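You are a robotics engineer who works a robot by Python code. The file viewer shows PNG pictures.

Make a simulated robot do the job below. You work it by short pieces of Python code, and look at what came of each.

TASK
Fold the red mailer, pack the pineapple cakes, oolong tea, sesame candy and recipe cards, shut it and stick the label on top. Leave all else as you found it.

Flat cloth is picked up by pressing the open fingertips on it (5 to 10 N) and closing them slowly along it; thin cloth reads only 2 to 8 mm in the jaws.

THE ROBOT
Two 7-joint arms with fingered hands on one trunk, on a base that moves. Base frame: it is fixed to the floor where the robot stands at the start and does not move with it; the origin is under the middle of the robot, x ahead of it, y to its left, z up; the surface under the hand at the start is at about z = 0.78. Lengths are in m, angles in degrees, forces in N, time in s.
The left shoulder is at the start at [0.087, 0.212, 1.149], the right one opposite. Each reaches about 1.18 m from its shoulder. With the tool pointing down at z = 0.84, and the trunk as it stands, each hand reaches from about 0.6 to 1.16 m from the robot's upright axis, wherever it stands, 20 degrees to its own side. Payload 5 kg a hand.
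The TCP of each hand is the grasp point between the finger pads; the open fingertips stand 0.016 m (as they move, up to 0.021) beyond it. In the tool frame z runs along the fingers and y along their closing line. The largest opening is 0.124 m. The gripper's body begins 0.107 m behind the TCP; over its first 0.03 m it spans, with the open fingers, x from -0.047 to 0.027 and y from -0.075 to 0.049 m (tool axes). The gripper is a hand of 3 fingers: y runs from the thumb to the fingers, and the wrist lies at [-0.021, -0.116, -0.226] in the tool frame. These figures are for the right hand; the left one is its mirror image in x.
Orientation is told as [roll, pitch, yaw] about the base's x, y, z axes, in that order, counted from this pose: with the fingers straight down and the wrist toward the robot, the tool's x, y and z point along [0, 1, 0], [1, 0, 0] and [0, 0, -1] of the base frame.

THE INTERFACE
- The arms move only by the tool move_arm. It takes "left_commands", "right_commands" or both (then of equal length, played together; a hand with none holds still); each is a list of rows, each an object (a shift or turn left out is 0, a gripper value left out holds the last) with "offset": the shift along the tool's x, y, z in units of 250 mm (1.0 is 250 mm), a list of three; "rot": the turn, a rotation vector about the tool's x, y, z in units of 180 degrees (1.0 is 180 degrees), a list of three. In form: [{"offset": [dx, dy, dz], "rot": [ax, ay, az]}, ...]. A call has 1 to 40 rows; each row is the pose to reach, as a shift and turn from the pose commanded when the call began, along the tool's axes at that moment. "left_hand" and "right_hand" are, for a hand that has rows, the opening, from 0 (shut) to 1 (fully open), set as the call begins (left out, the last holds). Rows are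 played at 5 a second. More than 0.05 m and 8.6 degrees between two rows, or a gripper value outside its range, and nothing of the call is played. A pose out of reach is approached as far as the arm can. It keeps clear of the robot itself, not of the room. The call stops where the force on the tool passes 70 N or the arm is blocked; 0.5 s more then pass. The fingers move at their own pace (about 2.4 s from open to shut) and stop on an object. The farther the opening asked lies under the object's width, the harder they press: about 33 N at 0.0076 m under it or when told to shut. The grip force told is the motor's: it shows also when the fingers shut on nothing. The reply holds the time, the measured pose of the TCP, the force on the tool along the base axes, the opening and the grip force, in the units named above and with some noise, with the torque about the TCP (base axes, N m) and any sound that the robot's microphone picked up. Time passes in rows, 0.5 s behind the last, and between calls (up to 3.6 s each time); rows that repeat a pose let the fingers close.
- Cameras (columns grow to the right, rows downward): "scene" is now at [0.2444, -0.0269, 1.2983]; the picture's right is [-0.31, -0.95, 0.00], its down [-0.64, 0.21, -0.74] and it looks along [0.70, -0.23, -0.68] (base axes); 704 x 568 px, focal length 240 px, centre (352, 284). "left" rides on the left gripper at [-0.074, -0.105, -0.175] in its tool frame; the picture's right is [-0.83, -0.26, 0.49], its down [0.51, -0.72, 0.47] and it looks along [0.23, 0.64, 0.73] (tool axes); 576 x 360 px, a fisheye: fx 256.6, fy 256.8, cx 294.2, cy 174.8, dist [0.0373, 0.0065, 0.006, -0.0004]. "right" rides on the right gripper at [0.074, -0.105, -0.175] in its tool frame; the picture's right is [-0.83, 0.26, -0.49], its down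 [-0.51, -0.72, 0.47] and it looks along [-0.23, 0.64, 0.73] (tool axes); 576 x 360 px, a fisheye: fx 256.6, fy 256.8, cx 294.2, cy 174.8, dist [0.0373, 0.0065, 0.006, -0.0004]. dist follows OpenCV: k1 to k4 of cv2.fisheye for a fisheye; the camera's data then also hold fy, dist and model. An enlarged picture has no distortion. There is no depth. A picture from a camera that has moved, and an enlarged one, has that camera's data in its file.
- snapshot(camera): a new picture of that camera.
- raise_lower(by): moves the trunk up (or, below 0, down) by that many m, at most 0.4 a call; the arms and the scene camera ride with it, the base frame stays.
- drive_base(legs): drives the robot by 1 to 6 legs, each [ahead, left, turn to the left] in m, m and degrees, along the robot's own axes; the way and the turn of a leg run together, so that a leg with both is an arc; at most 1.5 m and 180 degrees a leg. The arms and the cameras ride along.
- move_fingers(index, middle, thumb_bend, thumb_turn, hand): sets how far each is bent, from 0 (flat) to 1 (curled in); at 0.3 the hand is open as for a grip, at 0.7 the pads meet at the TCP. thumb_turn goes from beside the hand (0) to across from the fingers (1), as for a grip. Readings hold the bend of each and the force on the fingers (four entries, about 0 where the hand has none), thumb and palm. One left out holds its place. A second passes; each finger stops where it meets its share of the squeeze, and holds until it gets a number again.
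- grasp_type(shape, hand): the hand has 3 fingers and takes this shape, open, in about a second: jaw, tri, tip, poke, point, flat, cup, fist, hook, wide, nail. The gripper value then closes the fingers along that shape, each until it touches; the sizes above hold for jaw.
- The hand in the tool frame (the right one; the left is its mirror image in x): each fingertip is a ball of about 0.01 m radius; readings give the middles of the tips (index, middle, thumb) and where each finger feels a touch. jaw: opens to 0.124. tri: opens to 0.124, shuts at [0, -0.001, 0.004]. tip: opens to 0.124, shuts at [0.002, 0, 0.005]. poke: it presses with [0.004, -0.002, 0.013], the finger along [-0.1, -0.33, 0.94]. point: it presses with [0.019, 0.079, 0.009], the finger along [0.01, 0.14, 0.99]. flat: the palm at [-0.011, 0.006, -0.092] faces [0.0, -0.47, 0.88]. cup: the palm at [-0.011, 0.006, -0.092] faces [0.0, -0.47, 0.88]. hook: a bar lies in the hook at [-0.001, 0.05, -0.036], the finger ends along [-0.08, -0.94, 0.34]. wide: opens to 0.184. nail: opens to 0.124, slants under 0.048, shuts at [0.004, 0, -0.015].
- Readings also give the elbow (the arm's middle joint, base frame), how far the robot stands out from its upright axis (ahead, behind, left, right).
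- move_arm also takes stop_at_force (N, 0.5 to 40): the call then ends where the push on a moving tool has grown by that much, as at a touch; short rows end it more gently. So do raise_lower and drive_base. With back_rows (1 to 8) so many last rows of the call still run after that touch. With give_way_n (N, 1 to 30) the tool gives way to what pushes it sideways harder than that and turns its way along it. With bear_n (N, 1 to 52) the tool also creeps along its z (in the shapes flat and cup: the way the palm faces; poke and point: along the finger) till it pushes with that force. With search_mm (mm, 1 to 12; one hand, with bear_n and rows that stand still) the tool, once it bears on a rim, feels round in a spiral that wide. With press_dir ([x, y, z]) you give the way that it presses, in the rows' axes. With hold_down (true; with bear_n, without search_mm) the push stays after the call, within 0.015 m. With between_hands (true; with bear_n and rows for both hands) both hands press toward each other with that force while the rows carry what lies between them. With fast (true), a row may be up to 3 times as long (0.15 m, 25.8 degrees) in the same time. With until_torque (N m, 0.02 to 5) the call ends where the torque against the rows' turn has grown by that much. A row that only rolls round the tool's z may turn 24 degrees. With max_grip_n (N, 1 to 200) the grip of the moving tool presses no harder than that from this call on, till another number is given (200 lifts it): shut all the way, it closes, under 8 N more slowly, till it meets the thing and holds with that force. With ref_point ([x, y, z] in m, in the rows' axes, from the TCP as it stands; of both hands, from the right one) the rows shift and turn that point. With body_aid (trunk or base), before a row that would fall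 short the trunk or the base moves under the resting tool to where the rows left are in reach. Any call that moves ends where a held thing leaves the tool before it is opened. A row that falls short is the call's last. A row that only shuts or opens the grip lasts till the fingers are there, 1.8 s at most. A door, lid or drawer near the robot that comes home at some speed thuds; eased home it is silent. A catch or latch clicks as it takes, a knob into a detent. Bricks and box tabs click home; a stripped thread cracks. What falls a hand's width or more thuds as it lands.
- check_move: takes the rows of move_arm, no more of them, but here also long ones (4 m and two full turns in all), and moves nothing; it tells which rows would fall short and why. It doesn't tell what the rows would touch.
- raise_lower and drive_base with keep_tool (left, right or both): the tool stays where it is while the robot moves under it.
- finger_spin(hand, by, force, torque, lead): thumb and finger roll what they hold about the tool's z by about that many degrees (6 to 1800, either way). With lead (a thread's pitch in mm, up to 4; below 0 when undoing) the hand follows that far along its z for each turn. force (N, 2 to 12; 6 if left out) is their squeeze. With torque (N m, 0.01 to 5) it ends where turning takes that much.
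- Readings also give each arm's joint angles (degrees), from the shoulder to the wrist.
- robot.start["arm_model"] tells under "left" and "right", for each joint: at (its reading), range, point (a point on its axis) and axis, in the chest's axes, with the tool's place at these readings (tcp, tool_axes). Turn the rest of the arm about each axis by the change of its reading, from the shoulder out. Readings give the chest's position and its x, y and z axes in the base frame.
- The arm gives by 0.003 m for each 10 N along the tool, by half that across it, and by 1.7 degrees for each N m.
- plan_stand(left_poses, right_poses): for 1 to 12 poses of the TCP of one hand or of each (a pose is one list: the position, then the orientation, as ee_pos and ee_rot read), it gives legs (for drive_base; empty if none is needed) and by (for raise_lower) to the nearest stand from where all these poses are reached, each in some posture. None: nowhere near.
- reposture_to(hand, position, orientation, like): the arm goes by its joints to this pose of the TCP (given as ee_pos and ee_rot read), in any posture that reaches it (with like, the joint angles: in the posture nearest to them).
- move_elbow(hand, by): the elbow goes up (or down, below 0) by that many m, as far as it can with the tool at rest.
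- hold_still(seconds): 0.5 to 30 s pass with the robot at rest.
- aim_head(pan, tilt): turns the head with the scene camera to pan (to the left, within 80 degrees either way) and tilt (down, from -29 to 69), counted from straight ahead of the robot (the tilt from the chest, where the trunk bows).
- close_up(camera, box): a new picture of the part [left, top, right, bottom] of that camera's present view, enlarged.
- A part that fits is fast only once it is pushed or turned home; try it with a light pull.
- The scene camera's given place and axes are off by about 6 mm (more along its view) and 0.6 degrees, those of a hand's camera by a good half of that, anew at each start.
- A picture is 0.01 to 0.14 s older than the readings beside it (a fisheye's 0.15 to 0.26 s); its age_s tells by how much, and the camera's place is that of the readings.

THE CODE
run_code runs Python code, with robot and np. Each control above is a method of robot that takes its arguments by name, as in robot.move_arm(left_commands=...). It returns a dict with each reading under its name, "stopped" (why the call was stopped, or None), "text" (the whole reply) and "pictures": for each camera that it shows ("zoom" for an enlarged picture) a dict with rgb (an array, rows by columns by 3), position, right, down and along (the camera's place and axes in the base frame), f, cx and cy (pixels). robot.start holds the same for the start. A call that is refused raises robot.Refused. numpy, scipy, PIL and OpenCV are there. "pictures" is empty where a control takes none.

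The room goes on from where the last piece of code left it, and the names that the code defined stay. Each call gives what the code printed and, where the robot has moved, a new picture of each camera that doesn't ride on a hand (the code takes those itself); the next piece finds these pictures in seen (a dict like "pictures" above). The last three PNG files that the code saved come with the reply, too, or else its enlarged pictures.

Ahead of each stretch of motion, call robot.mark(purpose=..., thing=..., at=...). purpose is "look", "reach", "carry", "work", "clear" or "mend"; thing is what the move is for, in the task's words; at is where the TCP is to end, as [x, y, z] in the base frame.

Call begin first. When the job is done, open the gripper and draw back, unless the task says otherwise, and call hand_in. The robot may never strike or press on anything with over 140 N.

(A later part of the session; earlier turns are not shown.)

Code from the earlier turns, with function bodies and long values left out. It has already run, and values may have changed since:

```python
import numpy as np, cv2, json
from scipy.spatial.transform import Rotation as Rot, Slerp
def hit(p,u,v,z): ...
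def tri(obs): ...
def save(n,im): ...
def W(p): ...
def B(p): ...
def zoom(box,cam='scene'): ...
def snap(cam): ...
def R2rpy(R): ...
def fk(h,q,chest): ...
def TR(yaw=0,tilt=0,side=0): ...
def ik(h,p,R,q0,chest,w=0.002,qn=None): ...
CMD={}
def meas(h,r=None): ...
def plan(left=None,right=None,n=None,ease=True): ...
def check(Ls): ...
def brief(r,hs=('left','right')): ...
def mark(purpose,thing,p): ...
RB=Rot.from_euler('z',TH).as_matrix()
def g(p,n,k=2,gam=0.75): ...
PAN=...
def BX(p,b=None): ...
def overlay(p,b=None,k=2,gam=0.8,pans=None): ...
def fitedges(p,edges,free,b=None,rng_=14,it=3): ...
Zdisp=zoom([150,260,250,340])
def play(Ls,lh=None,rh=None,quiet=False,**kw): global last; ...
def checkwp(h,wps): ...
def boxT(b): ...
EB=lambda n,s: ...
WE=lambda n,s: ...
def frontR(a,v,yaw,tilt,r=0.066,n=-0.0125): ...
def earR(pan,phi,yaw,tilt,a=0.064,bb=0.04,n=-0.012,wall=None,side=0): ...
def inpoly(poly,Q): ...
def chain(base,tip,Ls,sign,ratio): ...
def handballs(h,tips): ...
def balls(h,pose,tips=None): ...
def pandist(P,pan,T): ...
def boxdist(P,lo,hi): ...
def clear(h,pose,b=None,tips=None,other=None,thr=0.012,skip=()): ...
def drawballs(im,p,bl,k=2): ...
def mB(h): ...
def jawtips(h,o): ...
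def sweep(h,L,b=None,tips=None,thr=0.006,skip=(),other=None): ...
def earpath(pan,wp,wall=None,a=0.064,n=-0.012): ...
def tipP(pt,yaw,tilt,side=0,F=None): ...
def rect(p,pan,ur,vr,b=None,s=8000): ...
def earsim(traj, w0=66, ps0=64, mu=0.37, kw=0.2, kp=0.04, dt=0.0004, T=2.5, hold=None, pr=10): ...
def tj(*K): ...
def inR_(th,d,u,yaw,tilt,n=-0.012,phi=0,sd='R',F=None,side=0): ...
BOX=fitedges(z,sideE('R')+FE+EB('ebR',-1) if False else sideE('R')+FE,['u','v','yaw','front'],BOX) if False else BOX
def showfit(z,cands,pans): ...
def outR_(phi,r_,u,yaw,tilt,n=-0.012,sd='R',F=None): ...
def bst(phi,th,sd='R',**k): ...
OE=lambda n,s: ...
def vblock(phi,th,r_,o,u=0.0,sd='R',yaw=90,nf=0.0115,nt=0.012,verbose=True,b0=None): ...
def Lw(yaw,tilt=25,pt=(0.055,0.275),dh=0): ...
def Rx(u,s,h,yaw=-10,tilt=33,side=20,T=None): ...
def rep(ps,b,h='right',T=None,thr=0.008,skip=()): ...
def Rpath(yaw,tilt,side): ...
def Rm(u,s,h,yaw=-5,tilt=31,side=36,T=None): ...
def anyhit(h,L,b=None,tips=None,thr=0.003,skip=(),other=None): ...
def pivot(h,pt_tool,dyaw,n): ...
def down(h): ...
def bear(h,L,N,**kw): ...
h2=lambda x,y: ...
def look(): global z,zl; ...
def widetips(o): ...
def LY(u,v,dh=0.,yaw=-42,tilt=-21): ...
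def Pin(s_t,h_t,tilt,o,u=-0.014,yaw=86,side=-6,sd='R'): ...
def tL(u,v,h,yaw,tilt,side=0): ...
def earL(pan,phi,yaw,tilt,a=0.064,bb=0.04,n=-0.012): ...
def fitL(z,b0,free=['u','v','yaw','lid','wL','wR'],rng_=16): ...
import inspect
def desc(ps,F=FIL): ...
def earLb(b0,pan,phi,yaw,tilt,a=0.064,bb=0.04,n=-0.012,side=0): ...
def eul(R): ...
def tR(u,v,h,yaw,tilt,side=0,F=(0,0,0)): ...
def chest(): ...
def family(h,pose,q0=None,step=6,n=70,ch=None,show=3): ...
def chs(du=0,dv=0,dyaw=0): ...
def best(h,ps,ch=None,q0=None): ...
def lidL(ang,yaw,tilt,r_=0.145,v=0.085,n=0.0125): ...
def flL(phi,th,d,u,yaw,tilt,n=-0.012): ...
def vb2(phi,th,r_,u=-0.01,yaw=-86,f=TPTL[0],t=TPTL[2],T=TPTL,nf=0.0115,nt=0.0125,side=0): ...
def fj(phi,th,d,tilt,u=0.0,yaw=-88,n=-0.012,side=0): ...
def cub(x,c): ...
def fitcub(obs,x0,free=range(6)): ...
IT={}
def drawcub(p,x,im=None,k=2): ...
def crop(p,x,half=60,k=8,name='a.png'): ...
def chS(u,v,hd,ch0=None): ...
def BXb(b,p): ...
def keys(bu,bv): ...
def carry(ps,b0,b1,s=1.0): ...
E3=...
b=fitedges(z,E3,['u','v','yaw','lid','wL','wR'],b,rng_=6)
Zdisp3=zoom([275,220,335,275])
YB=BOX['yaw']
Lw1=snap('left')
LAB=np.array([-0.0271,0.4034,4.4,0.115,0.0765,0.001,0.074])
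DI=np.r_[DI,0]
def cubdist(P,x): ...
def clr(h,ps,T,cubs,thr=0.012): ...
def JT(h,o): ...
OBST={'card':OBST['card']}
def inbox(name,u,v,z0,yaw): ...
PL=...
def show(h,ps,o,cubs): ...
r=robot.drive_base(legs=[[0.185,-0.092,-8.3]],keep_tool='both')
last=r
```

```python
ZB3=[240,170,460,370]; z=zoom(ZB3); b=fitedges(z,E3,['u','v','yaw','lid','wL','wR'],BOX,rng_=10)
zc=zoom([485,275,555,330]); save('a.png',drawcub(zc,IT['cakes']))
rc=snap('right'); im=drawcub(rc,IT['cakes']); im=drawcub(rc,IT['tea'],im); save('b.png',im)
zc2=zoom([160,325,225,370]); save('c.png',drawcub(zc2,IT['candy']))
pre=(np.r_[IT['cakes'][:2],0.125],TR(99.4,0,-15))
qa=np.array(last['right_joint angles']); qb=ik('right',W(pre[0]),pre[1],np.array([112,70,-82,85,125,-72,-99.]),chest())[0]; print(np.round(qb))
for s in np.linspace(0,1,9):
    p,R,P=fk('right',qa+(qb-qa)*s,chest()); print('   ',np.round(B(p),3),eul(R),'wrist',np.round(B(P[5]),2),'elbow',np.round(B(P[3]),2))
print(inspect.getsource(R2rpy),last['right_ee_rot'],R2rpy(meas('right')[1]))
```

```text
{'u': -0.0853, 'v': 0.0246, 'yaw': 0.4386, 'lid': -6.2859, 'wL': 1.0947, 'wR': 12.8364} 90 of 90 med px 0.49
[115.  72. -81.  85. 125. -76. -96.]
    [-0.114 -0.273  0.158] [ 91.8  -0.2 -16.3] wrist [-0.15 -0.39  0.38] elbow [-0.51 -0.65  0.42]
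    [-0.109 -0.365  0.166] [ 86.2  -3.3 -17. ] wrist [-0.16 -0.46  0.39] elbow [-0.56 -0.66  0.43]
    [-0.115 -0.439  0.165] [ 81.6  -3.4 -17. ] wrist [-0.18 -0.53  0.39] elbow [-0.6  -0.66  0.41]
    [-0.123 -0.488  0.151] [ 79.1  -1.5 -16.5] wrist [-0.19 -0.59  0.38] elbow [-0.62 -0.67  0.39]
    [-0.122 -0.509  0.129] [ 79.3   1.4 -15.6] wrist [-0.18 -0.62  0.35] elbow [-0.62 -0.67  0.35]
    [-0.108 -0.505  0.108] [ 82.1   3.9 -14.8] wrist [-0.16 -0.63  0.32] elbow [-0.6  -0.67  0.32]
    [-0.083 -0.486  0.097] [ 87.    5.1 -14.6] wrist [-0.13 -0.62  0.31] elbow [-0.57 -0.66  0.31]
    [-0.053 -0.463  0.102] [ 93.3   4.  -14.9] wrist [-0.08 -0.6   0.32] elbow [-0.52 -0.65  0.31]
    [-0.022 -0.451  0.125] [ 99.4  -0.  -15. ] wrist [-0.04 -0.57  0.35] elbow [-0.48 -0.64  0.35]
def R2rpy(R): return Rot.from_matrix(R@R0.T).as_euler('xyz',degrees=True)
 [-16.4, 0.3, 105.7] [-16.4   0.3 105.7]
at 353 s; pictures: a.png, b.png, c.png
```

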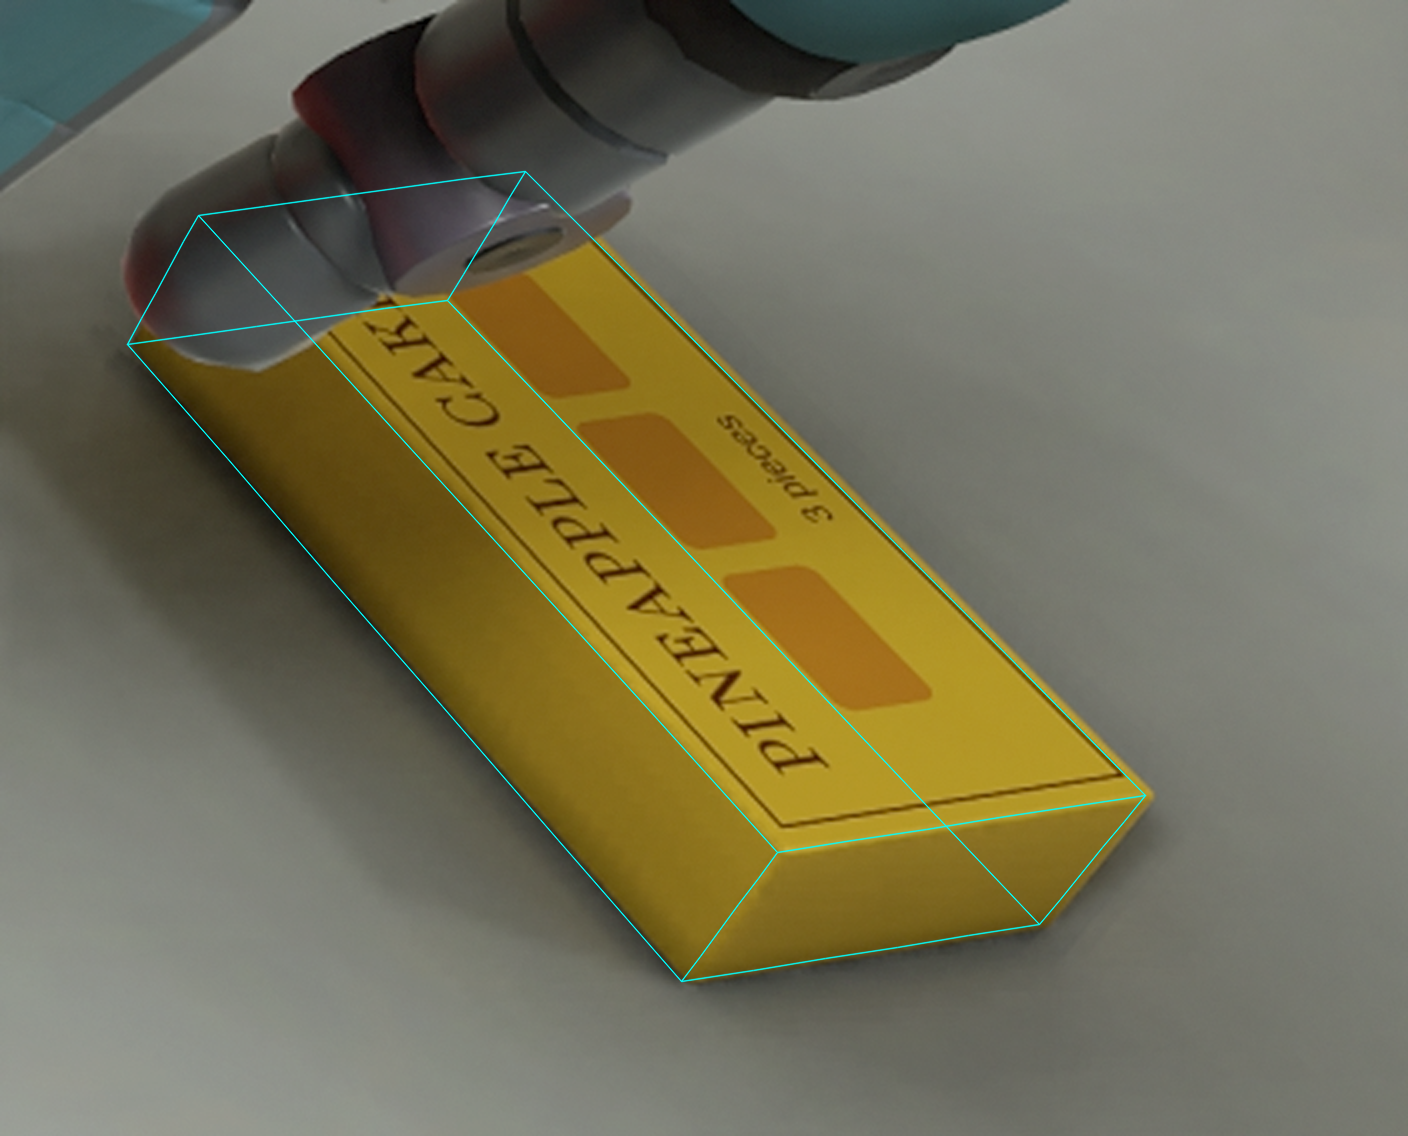

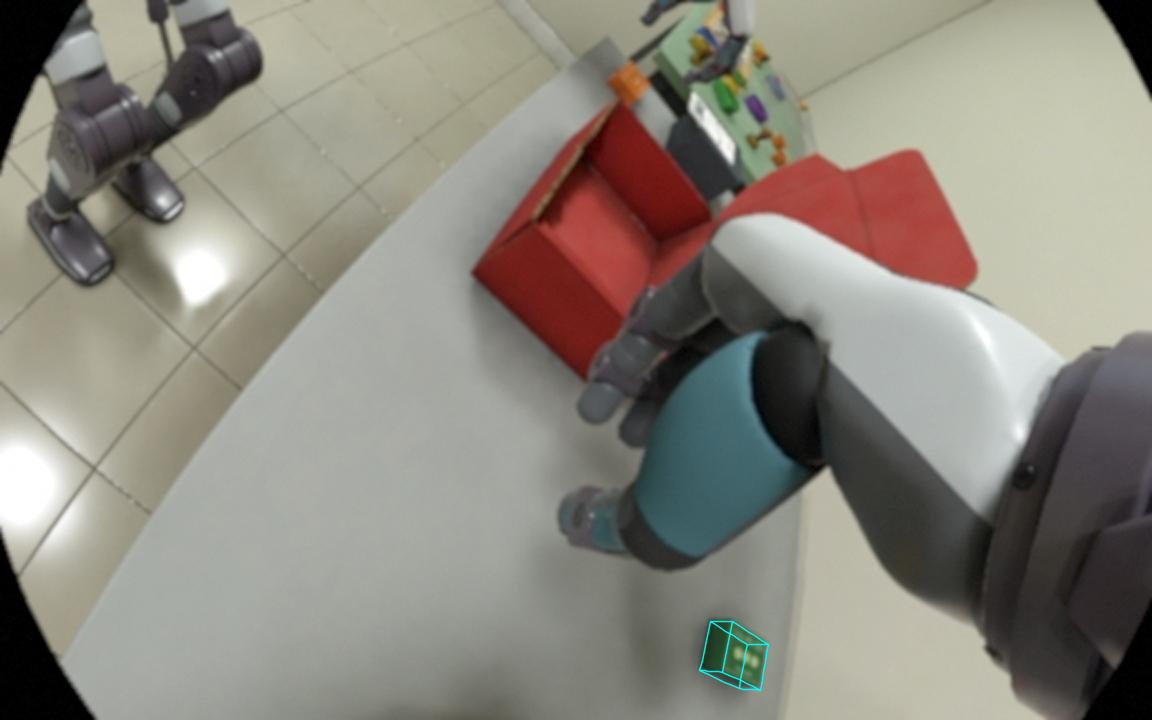

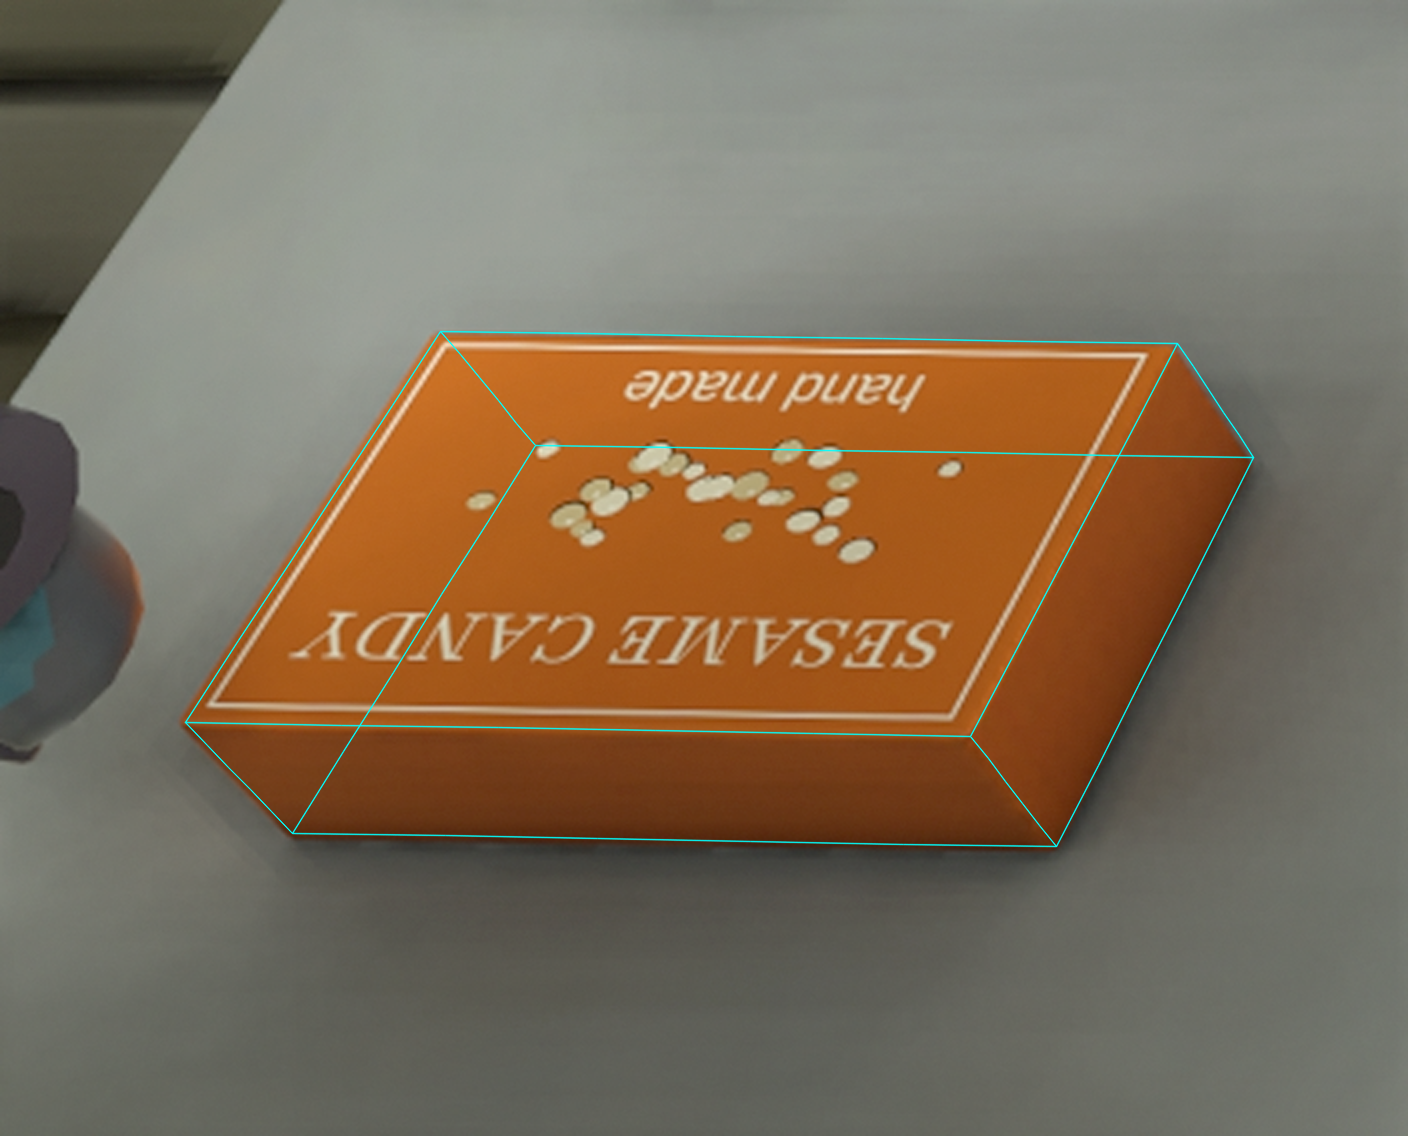

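```python
BOX.update({k:float(b[k]) for k in ['u','v','yaw','lid','wL','wR']}); YB=BOX['yaw']
mark('reach','pineapple cakes',pre[0])
r=robot.reposture_to(hand='right',position=[float(x) for x in W(pre[0])],orientation=[float(x) for x in R2rpy(pre[1])],like=[float(x) for x in qb]); last=r
CMD['right']=(W(pre[0]),pre[1]); brief(r,['right'])
rc=snap('right'); im=drawcub(rc,IT['cakes']); im=drawcub(rc,IT['tea'],im); save('b.png',im)
```

```text
t 361.5 stopped: None
right tcp [-0.0224 -0.4501  0.1257] err [0.     0.0014 0.0007] F [-0.1 -0.4  0.5] gap 0.0307 grip 0.2 ff [0.0, 0.0, 0.0, 0.0, 0.0, 0.1] q [-52, 108, 82, 85, 130, -73, -99]
    tips [[-0.034, -0.4264, 0.1191], [-0.011, -0.4219, 0.1249], [-0.0164, -0.476, 0.1225]] elbow [-0.48 -0.64  0.38]
at 362 s; pictures: scene, b.png
```

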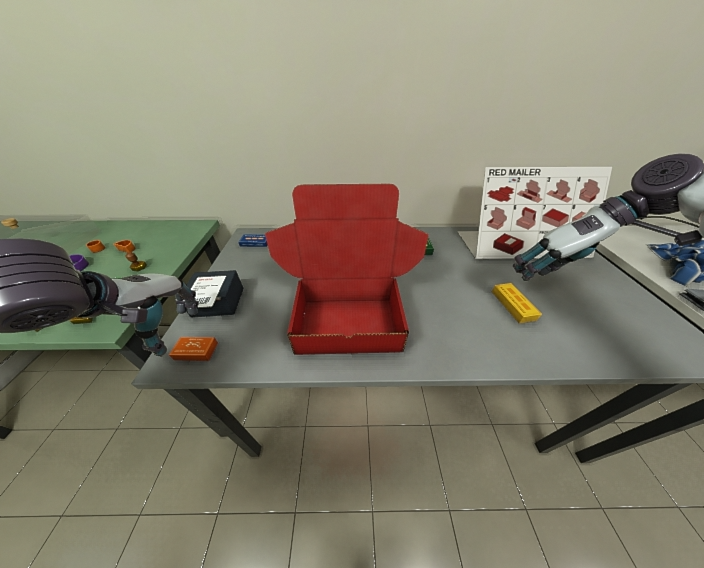

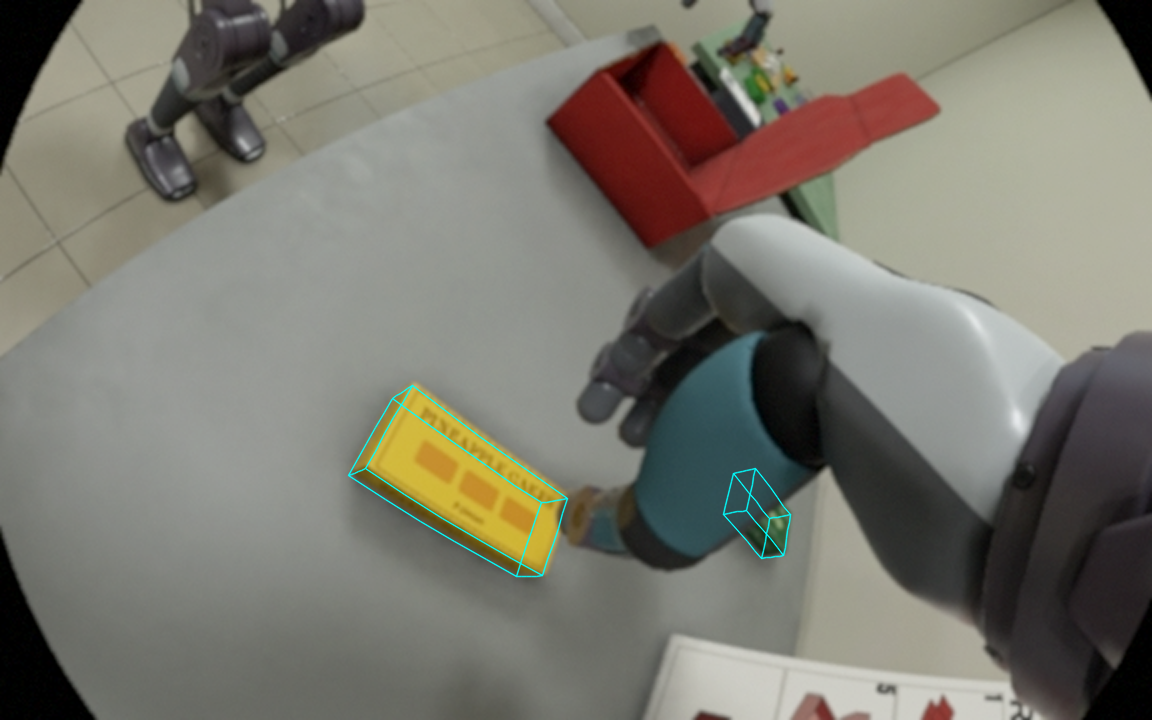

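```python
print([l for l in r['text'].split('\n') if l.split(':')[0] not in robot.start])
print(r['text'][:300])
G1=(np.r_[IT['cakes'][:2],0.0195],TR(99.4,0,-15))
P1=tR(0.008,-0.048,0.0225,90,0,-15); U1=tR(-0.005,-0.04,0.125,90,0,-15)
print('cakes',checkwp('right',[G1,(G1[0]+[0,0,0.1],G1[1]),U1,P1]))
for side in (-22,-15,-5):
    G2=(np.r_[IT['tea'][:2],0.0195],TR(90,0,side)); print('tea',side,checkwp('right',[U1,(np.array([-0.05,-0.3,0.13]),G2[1]),(G2[0]+[0,0,0.08],G2[1]),G2]), best('right',G2))
P2=tR(0.030,0.043,0.0225,90,0,-20); print('pl tea',checkwp('right',[U1,tR(0.0,0.04,0.125,90,0,-20),P2]),best('right',P2))
```

```text
[]
time_s: 361.5
left_ee_pos: [0.4825, 0.24, 0.8822]
left_ee_rot: [8.0, 0.5, 11.8]
left_ft_force: [-0.6, 0.6, 0.0]
left_ft_torque: [0.0, 0.01, 0.0]
left_finger_gap: 0.0853
left_gripper_force: 0.0
left_shape: jaw
left_bend: [0.42, 0.42, 0.43, 0.99]
left_finger forces: [0.0, 0.0, 0.0, 0.0, 0.0, 0.0]
left
cakes every row is in reach
tea -22 right hand would fall short: row 3, 4 (row 3: joint 2 at its end (1 is at the shoulder); short by 0.011 m and 0.0 degrees; another posture of the arm reaches the last pose; with body_aid the robot looks for a place from which the rows are in reach) ([-63, 144, 82, 51, 133, -47, -101], 3, 0.006, [-0.25, -0.45, 0.32])
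tea -15 right hand would fall short: row 3, 4 (row 3: joint 2 at its end (1 is at the shoulder); short by 0.037 m and 0.0 degrees; another posture of the arm reaches the last pose; with body_aid the robot looks for a place from which the rows are in reach) ([-63, 144, 82, 51, 132, -48, -97], 3, 0.01, [-0.25, -0.45, 0.32])
tea -5 right hand would fall short: row 3, 4 (row 3: joint 2 at its end (1 is at the shoulder); short by 0.075 m and 0.0 degrees; the last pose is in reach with the trunk moved by -0.15 m; with body_aid the robot looks for a place from which the rows are in reach) ([-63, 144, 83, 51, 131, -49, -92], 3, 0.016, [-0.25, -0.45, 0.32])
pl tea every row is in reach ([-58, 143, 75, 112, 73, -35, -15], 4, 0.0, [-0.25, -0.45, 0.35])
at 362 s; pictures: scene
```

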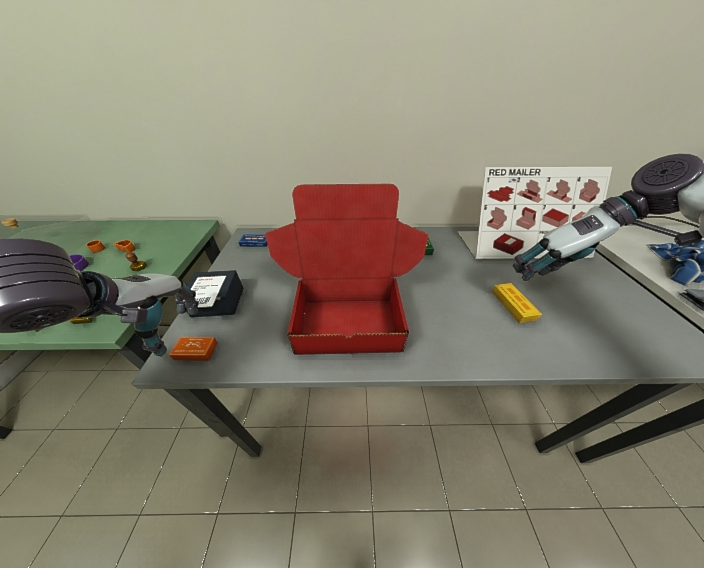

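```python
KR={'tea':(np.r_[IT['tea'][:2],0.0195],TR(90,0,-20)),'tea_up':(np.r_[IT['tea'][0]-0.02,IT['tea'][1],0.08],TR(90,0,-20)),'pl_tea':P2,'up':tR(0.0,0.04,0.125,90,0,-20),
    'tuck':tR(0.11,-0.02,0.305,0,10),'tuck2':tR(0.11,-0.02,0.22,0,55)}
KL={'candy':(np.r_[IT['candy'][:2],0.0185],TR(-2,6,6)),'pl_candy':tR(0.032,0.046,0.0485,-90,6,10),'cards':(np.r_[IT['cards'][:2],0.016],TR(-2,3,8)),'pl_cards':tR(-0.014,-0.046,0.046,-90,3,8)}
for su,sv,hd in [(-0.742,0.022,10),(-0.73,0.022,14),(-0.72,0.05,10)]:
    print('--',su,sv,hd); ch=chS(su,sv,hd)
    for k,ps in KR.items(): print('  R',k,*best('right',ps,ch,q0=[-40,125,60,90,100,-40,-50] if 'tuck' not in k else [-10,120,30,110,60,-30,60]))
    for k,ps in KL.items(): print('  L',k,*best('left',ps,ch))
```

```text
-- -0.742 0.022 10
  R tea [-56, 135, 66, 48, 148, -54, -105] 10 0.0 [-0.21, -0.42, 0.36]
  R tea_up [-48, 132, 61, 57, 148, -53, -101] 15 0.0 [-0.23, -0.45, 0.4]
  R pl_tea [-48, 132, 63, 118, 68, -29, -6] 15 0.0 [-0.23, -0.44, 0.4]
  R up [-47, 127, 75, 124, 77, -41, -10] 19 0.0 [-0.25, -0.48, 0.41]
  R tuck [-41, 132, 89, 118, 58, -86, 80] 15 0.0 [-0.24, -0.44, 0.46]
  R tuck2 [-51, 133, 66, 132, -11, -95, 107] 12 0.0 [-0.22, -0.44, 0.39]
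  L candy [142, 67, -132, 132, 30, -53, 76] 12 0.0 [-0.56, 0.71, 0.41]
  L pl_candy [125, 35, -106, 103, 112, -35, -48] 41 0.0 [-0.33, 0.56, 0.37]
  L cards [112, 13, -80, 30, 65, -46, 8] 28 0.0 [-0.24, 0.4, 0.28]
  L pl_cards [125, 26, -105, 107, 97, -36, -27] 37 0.0 [-0.28, 0.5, 0.37]
-- -0.73 0.022 14
  R tea [-52, 128, 59, 56, 152, -51, -106] 12 0.0 [-0.2, -0.44, 0.38]
  R tea_up [-47, 123, 62, 63, 143, -52, -98] 19 0.0 [-0.22, -0.47, 0.4]
  R pl_tea [-43, 127, 56, 122, 63, -28, 0] 20 0.0 [-0.21, -0.44, 0.42]
  R up [-47, 121, 75, 128, 74, -43, -7] 16 0.0 [-0.24, -0.48, 0.41]
  R tuck [-41, 126, 90, 122, 58, -88, 81] 21 0.0 [-0.22, -0.45, 0.45]
  R tuck2 [-52, 127, 67, 136, -12, -97, 105] 8 0.0 [-0.2, -0.44, 0.38]
  L candy [141, 62, -131, 131, 30, -52, 78] 13 0.0 [-0.56, 0.7, 0.42]
  L pl_candy [124, 30, -105, 102, 111, -36, -48] 42 0.0 [-0.33, 0.56, 0.37]
  L cards [112, 8, -80, 28, 65, -45, 7] 26 0.0 [-0.25, 0.39, 0.28]
  L pl_cards [127, 21, -108, 106, 100, -34, -28] 38 0.0 [-0.28, 0.49, 0.39]
-- -0.72 0.05 10
  R tea [-55, 131, 65, 53, 147, -54, -106] 11 0.0 [-0.21, -0.42, 0.36]
  R tea_up [-46, 128, 60, 61, 147, -53, -101] 17 0.0 [-0.23, -0.45, 0.41]
  R pl_tea [-48, 127, 62, 122, 66, -30, -7] 18 0.0 [-0.23, -0.45, 0.4]
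  R up [-46, 123, 74, 128, 76, -42, -10] 16 0.0 [-0.25, -0.48, 0.41]
  R tuck [-38, 128, 87, 123, 60, -85, 80] 19 0.0 [-0.24, -0.44, 0.47]
  R tuck2 [-54, 127, 69, 137, -14, -95, 104] 7 0.0 [-0.22, -0.45, 0.37]
  L candy [146, 64, -139, 136, 27, -55, 84] 8 0.0 [-0.52, 0.72, 0.43]
  L pl_candy [126, 33, -107, 106, 107, -33, -41] 38 0.0 [-0.3, 0.57, 0.38]
  L cards [115, 18, -92, 43, 66, -45, 21] 41 0.0 [-0.23, 0.47, 0.3]
  L pl_cards [130, 22, -111, 109, 96, -30, -20] 35 0.0 [-0.25, 0.5, 0.41]
at 362 s; pictures: none, as the robot has not moved
```

```python
mark('reach','pineapple cakes',G1[0])
r=robot.drive_base(legs=[[0.008,0.0,12]],keep_tool='both'); last=r
print(r['stopped'],r['robot x, y, heading'],B(np.r_[r['robot x, y, heading'][:2],0])); brief(r)
for h in ('left','right'): CMD[h]=meas(h)
T=JT('right',0.62); print(clear('right',G1,BOX,T,thr=0.012),clr('right',G1,T,{'cakes':IT['cakes']},0.02))
Ls=plan(right=[(G1[0]+[0,0,0.05],G1[1]),G1],n=7); print(check(Ls).split('\n')[0])
r=play(Ls,rh=0.62,max_grip_n=14)
rc=snap('right'); save('b.png',drawcub(rc,IT['cakes']))
```

```text
None [0.0232, -0.2619, 25.5] [-0.73334714  0.01902782 -0.78      ]
t 363.9 stopped: None
left tcp [-0.1659  0.3945  0.1025] err [0.     0.0005 0.0002] F [0.5 0.2 0. ] gap 0.0853 grip 0.1 ff [0.0, 0.1, 0.0, 0.1, 0.1, 0.1] q [113, 69, -84, 132, 51, -72, 52]
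    tips [[-0.1139, 0.3849, 0.096], [-0.1139, 0.4091, 0.0997], [-0.2183, 0.3964, 0.1004]] elbow [-0.58  0.71  0.33]
right tcp [-0.021  -0.4509  0.1253] err [0.0015 0.0006 0.0003] F [-0.   0.2 -1. ] gap 0.0307 grip 0.0 ff [0.0, 0.0, 0.1, 0.0, 0.1, 0.0] q [-48, 90, 79, 91, 128, -74, -98]
    tips [[-0.0326, -0.4273, 0.1185], [-0.0096, -0.4226, 0.1243], [-0.0148, -0.4768, 0.1223]] elbow [-0.48 -0.63  0.36]
indextip-table 3, thumbtip-table 6, middletip-table 8 indextip-cakes 10, thumbtip-cakes 10, middletip-cakes 11, thumb-cakes 18, index-cakes 19
every row is in reach
t 365.8 stopped: None
right tcp [-0.0226 -0.4526  0.0206] err [-0.0002 -0.0011  0.0011] F [-0.2 -0.3  0.7] gap 0.0752 grip 0.1 ff [0.0, 0.0, 0.1, 0.0, 0.0, 0.0] q [-52, 91, 70, 89, 131, -65, -107]
    tips [[-0.0383, -0.4064, 0.0132], [-0.0142, -0.4025, 0.0208], [-0.0128, -0.5017, 0.0171]] elbow [-0.47 -0.63  0.36]
  > right joints allow a turn about the tool's z of: [60.0, -100.0]
at 366 s; pictures: scene, b.png
```

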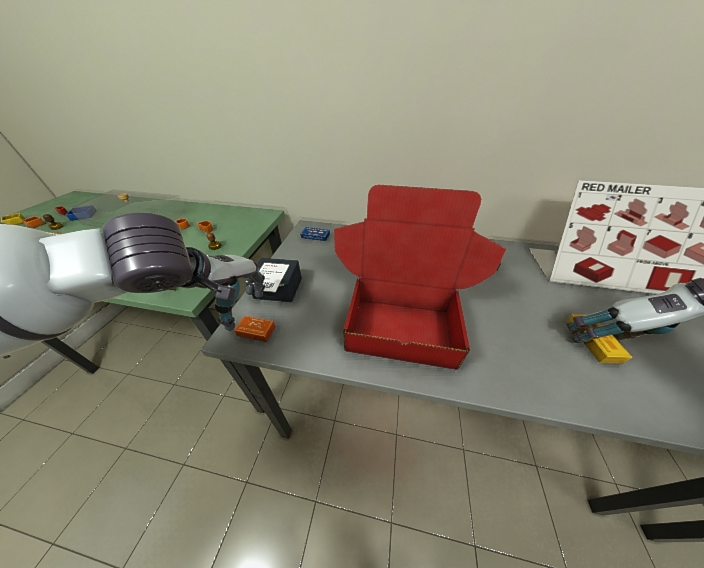

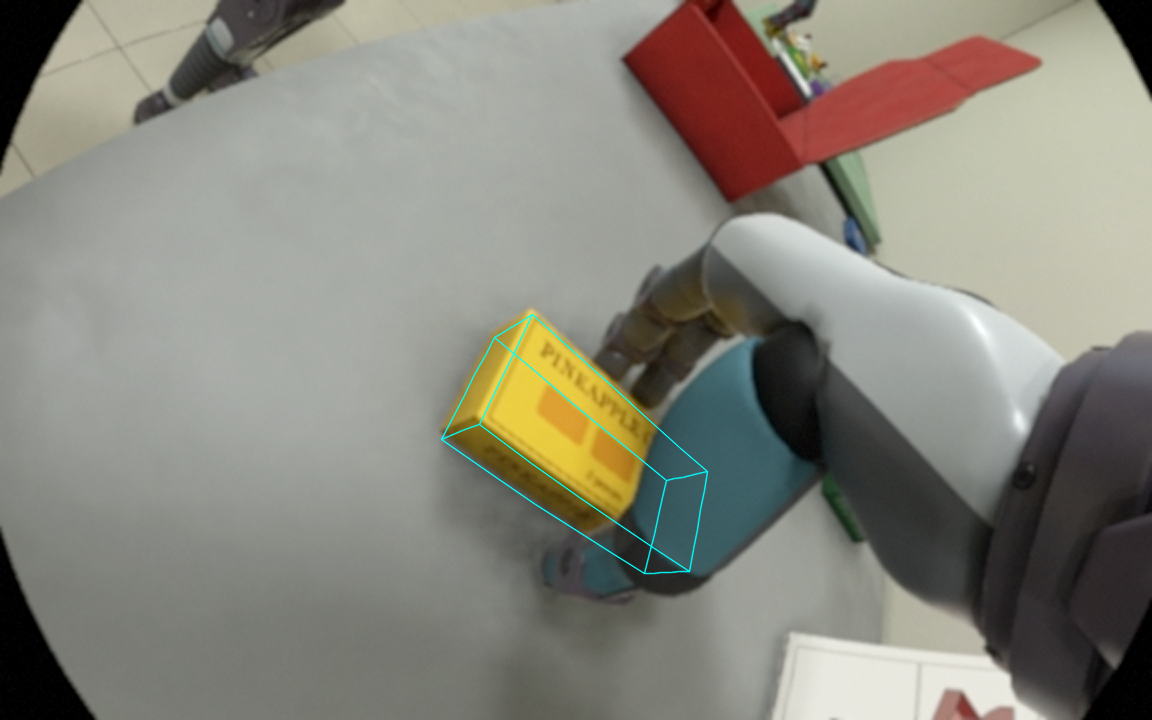

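```python
def cubpts(x):
    s=np.linspace(-1,1,9); return np.array([cub(x,c) for t in s for c in ([(t,a,z_) for a in (-1,1) for z_ in (0,1)]+[(a,t,z_) for a in (-1,1) for z_ in (0,1)])])
def held(x,G): return (cubpts(x)-G[0])@(RB.T@G[1])
def heldchk(Pt,L,b=None,cubs={},thr=0.008,skip=('base',)):
    T=boxT(b or BOX); bad=False
    for i,(p,R) in enumerate(L):
        P=B(p)+Pt@(RB.T@R).T; D={k:pandist(P,k,T).min() for k in PAN if k not in skip}; D.update({k:cubdist(P,x).min() for k,x in cubs.items()})
        o={k:round(d*1000) for k,d in D.items() if d<thr}
        if o: print('  load',i,o); bad=True
    return bad
r=play({'right':[CMD['right']]*2},rh=0.0,max_grip_n=14)
G1m=mB('right'); H1=held(IT['cakes'],G1m); T=np.array(r['right_fingertips'])
dz1=G1m[0][2]; P1=tR(0.008,-0.047,dz1+0.003,90,0,-15)
wps=[(G1[0]+[-0.01,0.005,0.06],G1[1]),(np.array([-0.075,-0.32,0.125]),TR(95,0,-15)),tR(-0.012,-0.14,0.13,90,0,-15),tR(0.0,-0.052,0.118,90,0,-15),tR(0.006,-0.045,0.07,90,0,-15),(P1[0]+[0,0,0.012],P1[1])]
Ls=plan(right=wps,n=15); print(len(Ls['right']),check(Ls).split('\n')[0])
bad=heldchk(H1,Ls['right'])|anyhit('right',Ls['right'][1:],BOX,T,thr=0.005)
if not bad and 0.045<r['right_finger_gap']<0.06:
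    mark('carry','pineapple cakes',P1[0]); r=play(Ls)
    rc=snap('right'); save('b.png',overlay(rc)); ZB4=[320,170,540,380]; z=zoom(ZB4); g(z,'a.png')
```

```text
t 368.1 stopped: None
right tcp [-0.0225 -0.4527  0.021 ] err [-0.0001 -0.0012  0.0015] F [ 0.2  0.3 -0.1] gap 0.049 grip 13.7 ff [8.8, 5.1, 0.0, 0.1, 13.6, 0.0] q [-52, 91, 70, 89, 131, -65, -107]
    tips [[-0.035, -0.4209, 0.0143], [-0.0114, -0.4165, 0.0205], [-0.0157, -0.489, 0.0182]] elbow [-0.47 -0.63  0.36]
  > left_mean force: [0.03, -0.14, -0.08]
  > right_mean force: [-0.04, -0.05, -0.03]
  > right_touch: [[0.0085, 0.0271, 0.0046], [-0.0159, 0.0259, 0.0046], [-0.0001, -0.0283, 0.0023]]
  > right joints allow a turn about the tool's z of: [60.0, -100.0]
16 every row is in reach
t 371.9 stopped: None
right tcp [-0.0751 -0.0226  0.0367] err [ 0.0018 -0.0003  0.0007] F [ 0.5 -0.1 -0.8] gap 0.0492 grip 14.2 ff [8.6, 5.2, 0.0, 0.0, 13.7, 0.0] q [-48, 116, 65, 122, 86, -34, -26]
    tips [[-0.0825, 0.0107, 0.03], [-0.0585, 0.0114, 0.036], [-0.074, -0.0595, 0.034]] elbow [-0.29 -0.53  0.39]
  > right_touch: [[0.0089, 0.0257, 0.0053], [-0.0157, 0.0258, 0.0053], [-0.0003, -0.0297, 0.0032]]
  > right joints allow a turn about the tool's z of: [160.0, -180.0]
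at 372 s; pictures: scene, b.png, a.png
```

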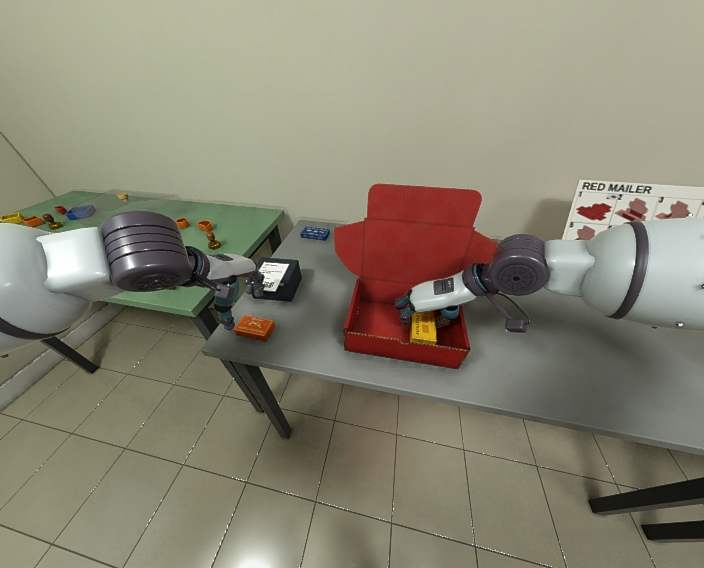

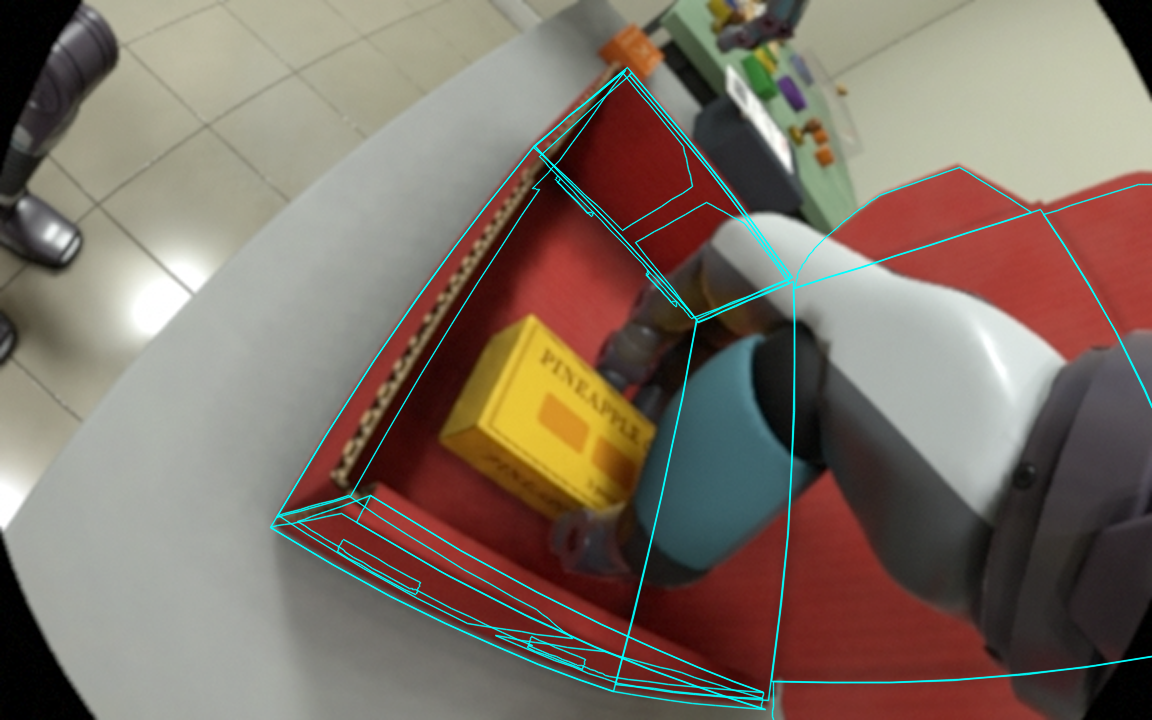

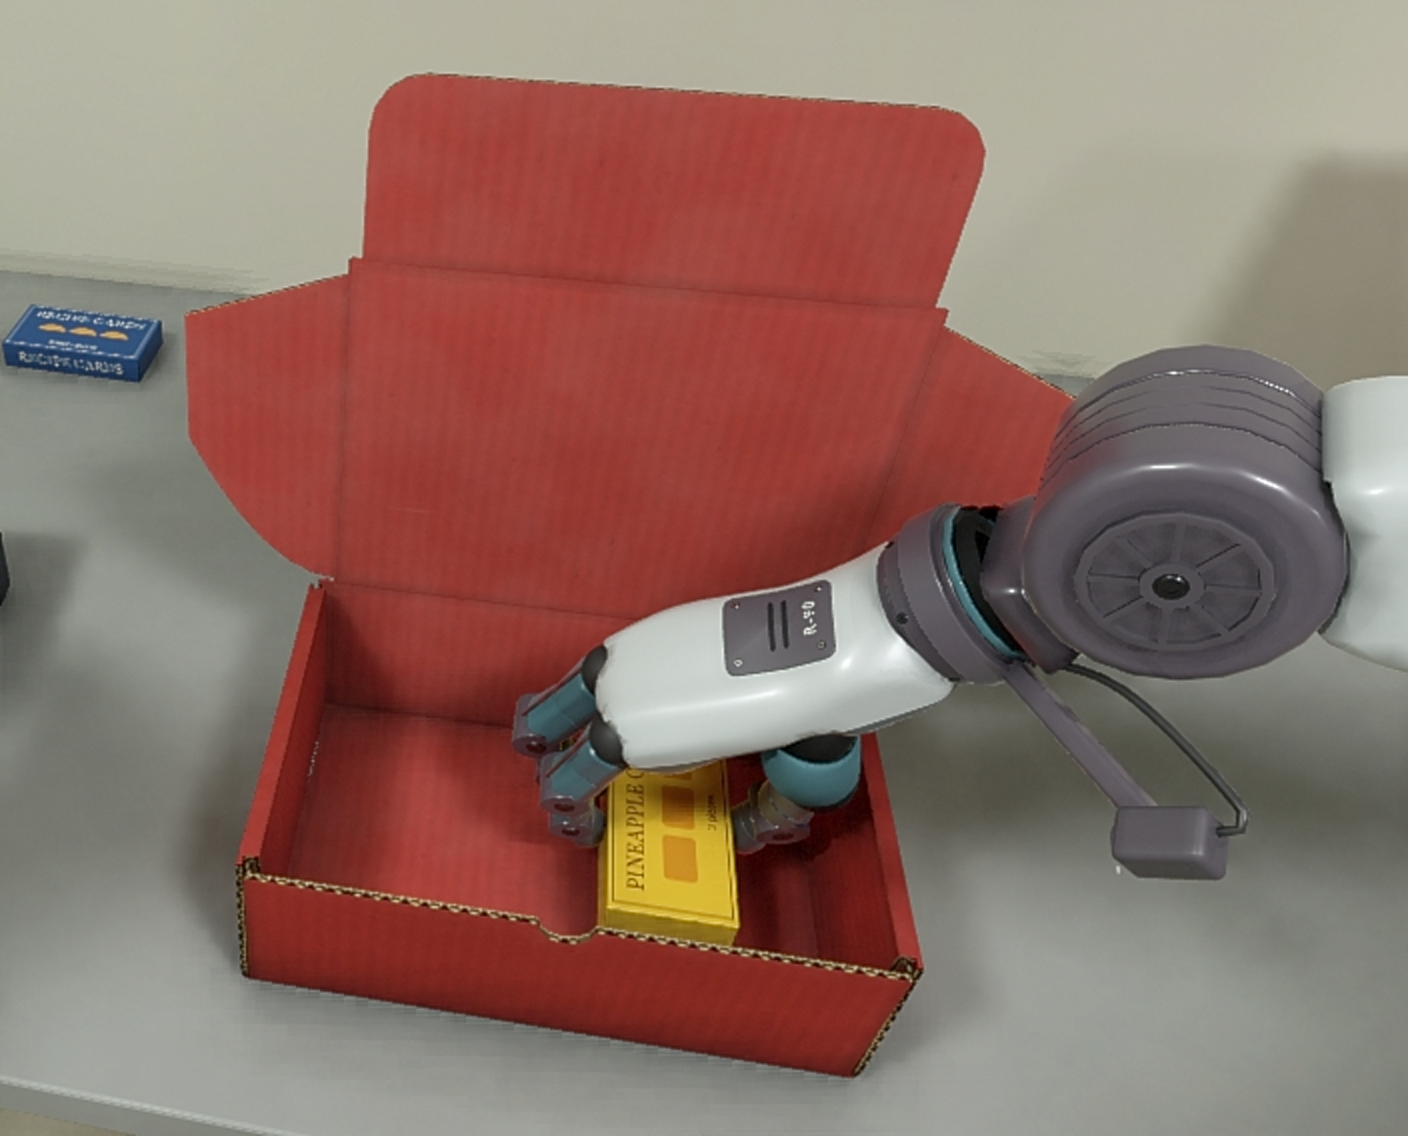

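```python
BOX['front']=87.
P1=tR(0.008,-0.0495,dz1+0.003,90,0,-15)
r=play(plan(right=[(P1[0]+[0,0,0.004],P1[1]),(P1[0]-[0,0,0.003],P1[1])],n=3,ease=False),stop_at_force=2.0)
pp=mB('right'); Rr_=CMD['right'][1]
G2=(np.r_[IT['tea'][:2],0.0205],TR(90,0,-19))
wps=[(pp[0]+[0,0.001,0.001],Rr_),(pp[0]+[-0.004,0.004,0.05],Rr_),tR(-0.005,-0.06,0.118,90,0,-16),(np.array([-0.085,-0.2,0.13]),TR(90,0,-17)),(np.array([-0.02,-0.295,0.125]),TR(90,0,-18)),(np.array([0.12,-0.29,0.11]),TR(90,0,-19)),(G2[0]+[-0.02,-0.002,0.065],G2[1])]
Ls=plan(right=wps[1:],n=17); Ls['right']=[(W(wps[0][0]),Rr_)]+Ls['right']; print(len(Ls['right']),check(Ls).split('\n')[0])
if not anyhit('right',Ls['right'],BOX,JT('right',0.52),thr=0.003,skip=('base','table')):
    mark('clear','pineapple cakes',wps[2][0]); r=play({'right':Ls['right'][:1]},rh=0.52,quiet=True)
    mark('reach','oolong tea',G2[0]); r=play({'right':Ls['right'][1:]})
    rc=snap('right'); save('b.png',drawcub(rc,IT['tea'])); z=zoom(ZB4); g(z,'a.png')
```

```text
t 373.4 stopped: stopped in row 3 (right hand): the force on the tool changed by as much as was asked; the commanded pose now lies on the row's line, as far along as the tool got
right tcp [-0.0758 -0.0247  0.0234] err [0.0011 0.0001 0.0024] F [-0.4  0.   0.4] gap 0.0492 grip 14.2 ff [8.6, 5.2, 0.0, 0.0, 13.8, 0.1] q [-46, 117, 61, 122, 84, -32, -25]
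    tips [[-0.0828, 0.0074, 0.0158], [-0.0591, 0.0093, 0.0228], [-0.0741, -0.0616, 0.0207]] elbow [-0.28 -0.52  0.39]
  > right_touch: [[0.0076, 0.026, 0.0048], [-0.0145, 0.0256, 0.0047], [-0.0012, -0.0292, 0.0033]]
  > right joints allow a turn about the tool's z of: [160.0, -180.0]
  > stopped in row 3 (right hand): the force on the tool changed by as much as was asked; the commanded pose now lies on the row's line, as far along as the tool got
18 every row is in reach
  HIT right 16 wrist-card 0
  HIT right 17 wrist-card -1
at 373 s; pictures: scene
```

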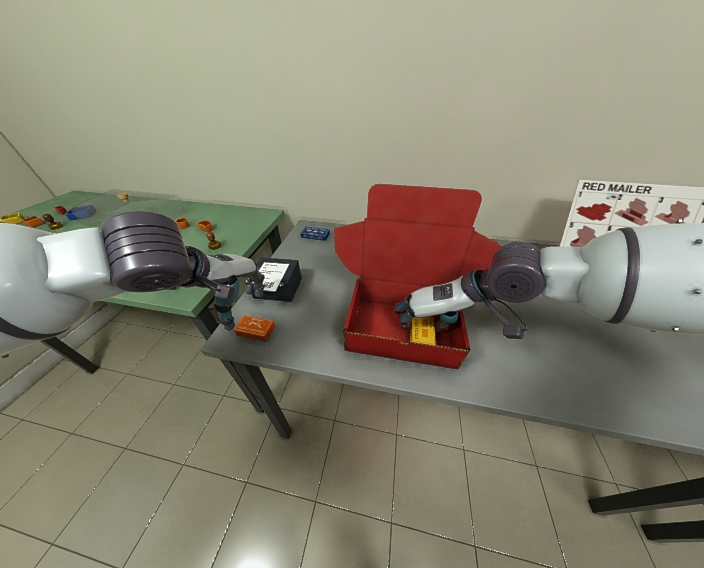

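```python
OBST={}
CARD=np.array([[0.202+(0.354-0.202)*s,v_,0.263*s] for s in np.linspace(0,1,25) for v_ in np.linspace(-0.433,-0.8,30)])
def cardchk(h,L,T):
    return min(((np.linalg.norm(P[:,None]-CARD,axis=-1).min(1)-r_).min()) for n,P,r_ in [balls(h,(B(p),R),T) for p,R in L])
dc=cardchk('right',Ls['right']+[(W(G2[0]),G2[1])],JT('right',0.62)); print('card clearance',dc)
if dc>0.025 and not anyhit('right',Ls['right'],BOX,JT('right',0.52),thr=0.003,skip=('base','table')):
    mark('clear','pineapple cakes',wps[2][0]); r=play({'right':Ls['right'][:1]},rh=0.52,quiet=True)
    mark('reach','oolong tea',G2[0]); r=play({'right':Ls['right'][1:]})
    rc=snap('right'); save('b.png',drawcub(rc,IT['tea'])); z=zoom(ZB4); g(z,'a.png')
```

```text
card clearance 0.053024155594298975
t 378.5 stopped: None
right tcp [ 0.2539 -0.2587  0.0855] err [ 0.0009  0.0013 -0.    ] F [ 0.8 -0.7  0. ] gap 0.0635 grip 0.0 ff [0.0, 0.1, 0.1, 0.0, 0.0, 0.0] q [-51, 127, 69, 60, 139, -56, -96]
    tips [[0.247, -0.2176, 0.0775], [0.2708, -0.2166, 0.0858], [0.2539, -0.3026, 0.0826]] elbow [-0.23 -0.46  0.39]
  > right joints allow a turn about the tool's z of: [50.0, -100.0]
at 379 s; pictures: scene, b.png, a.png
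```

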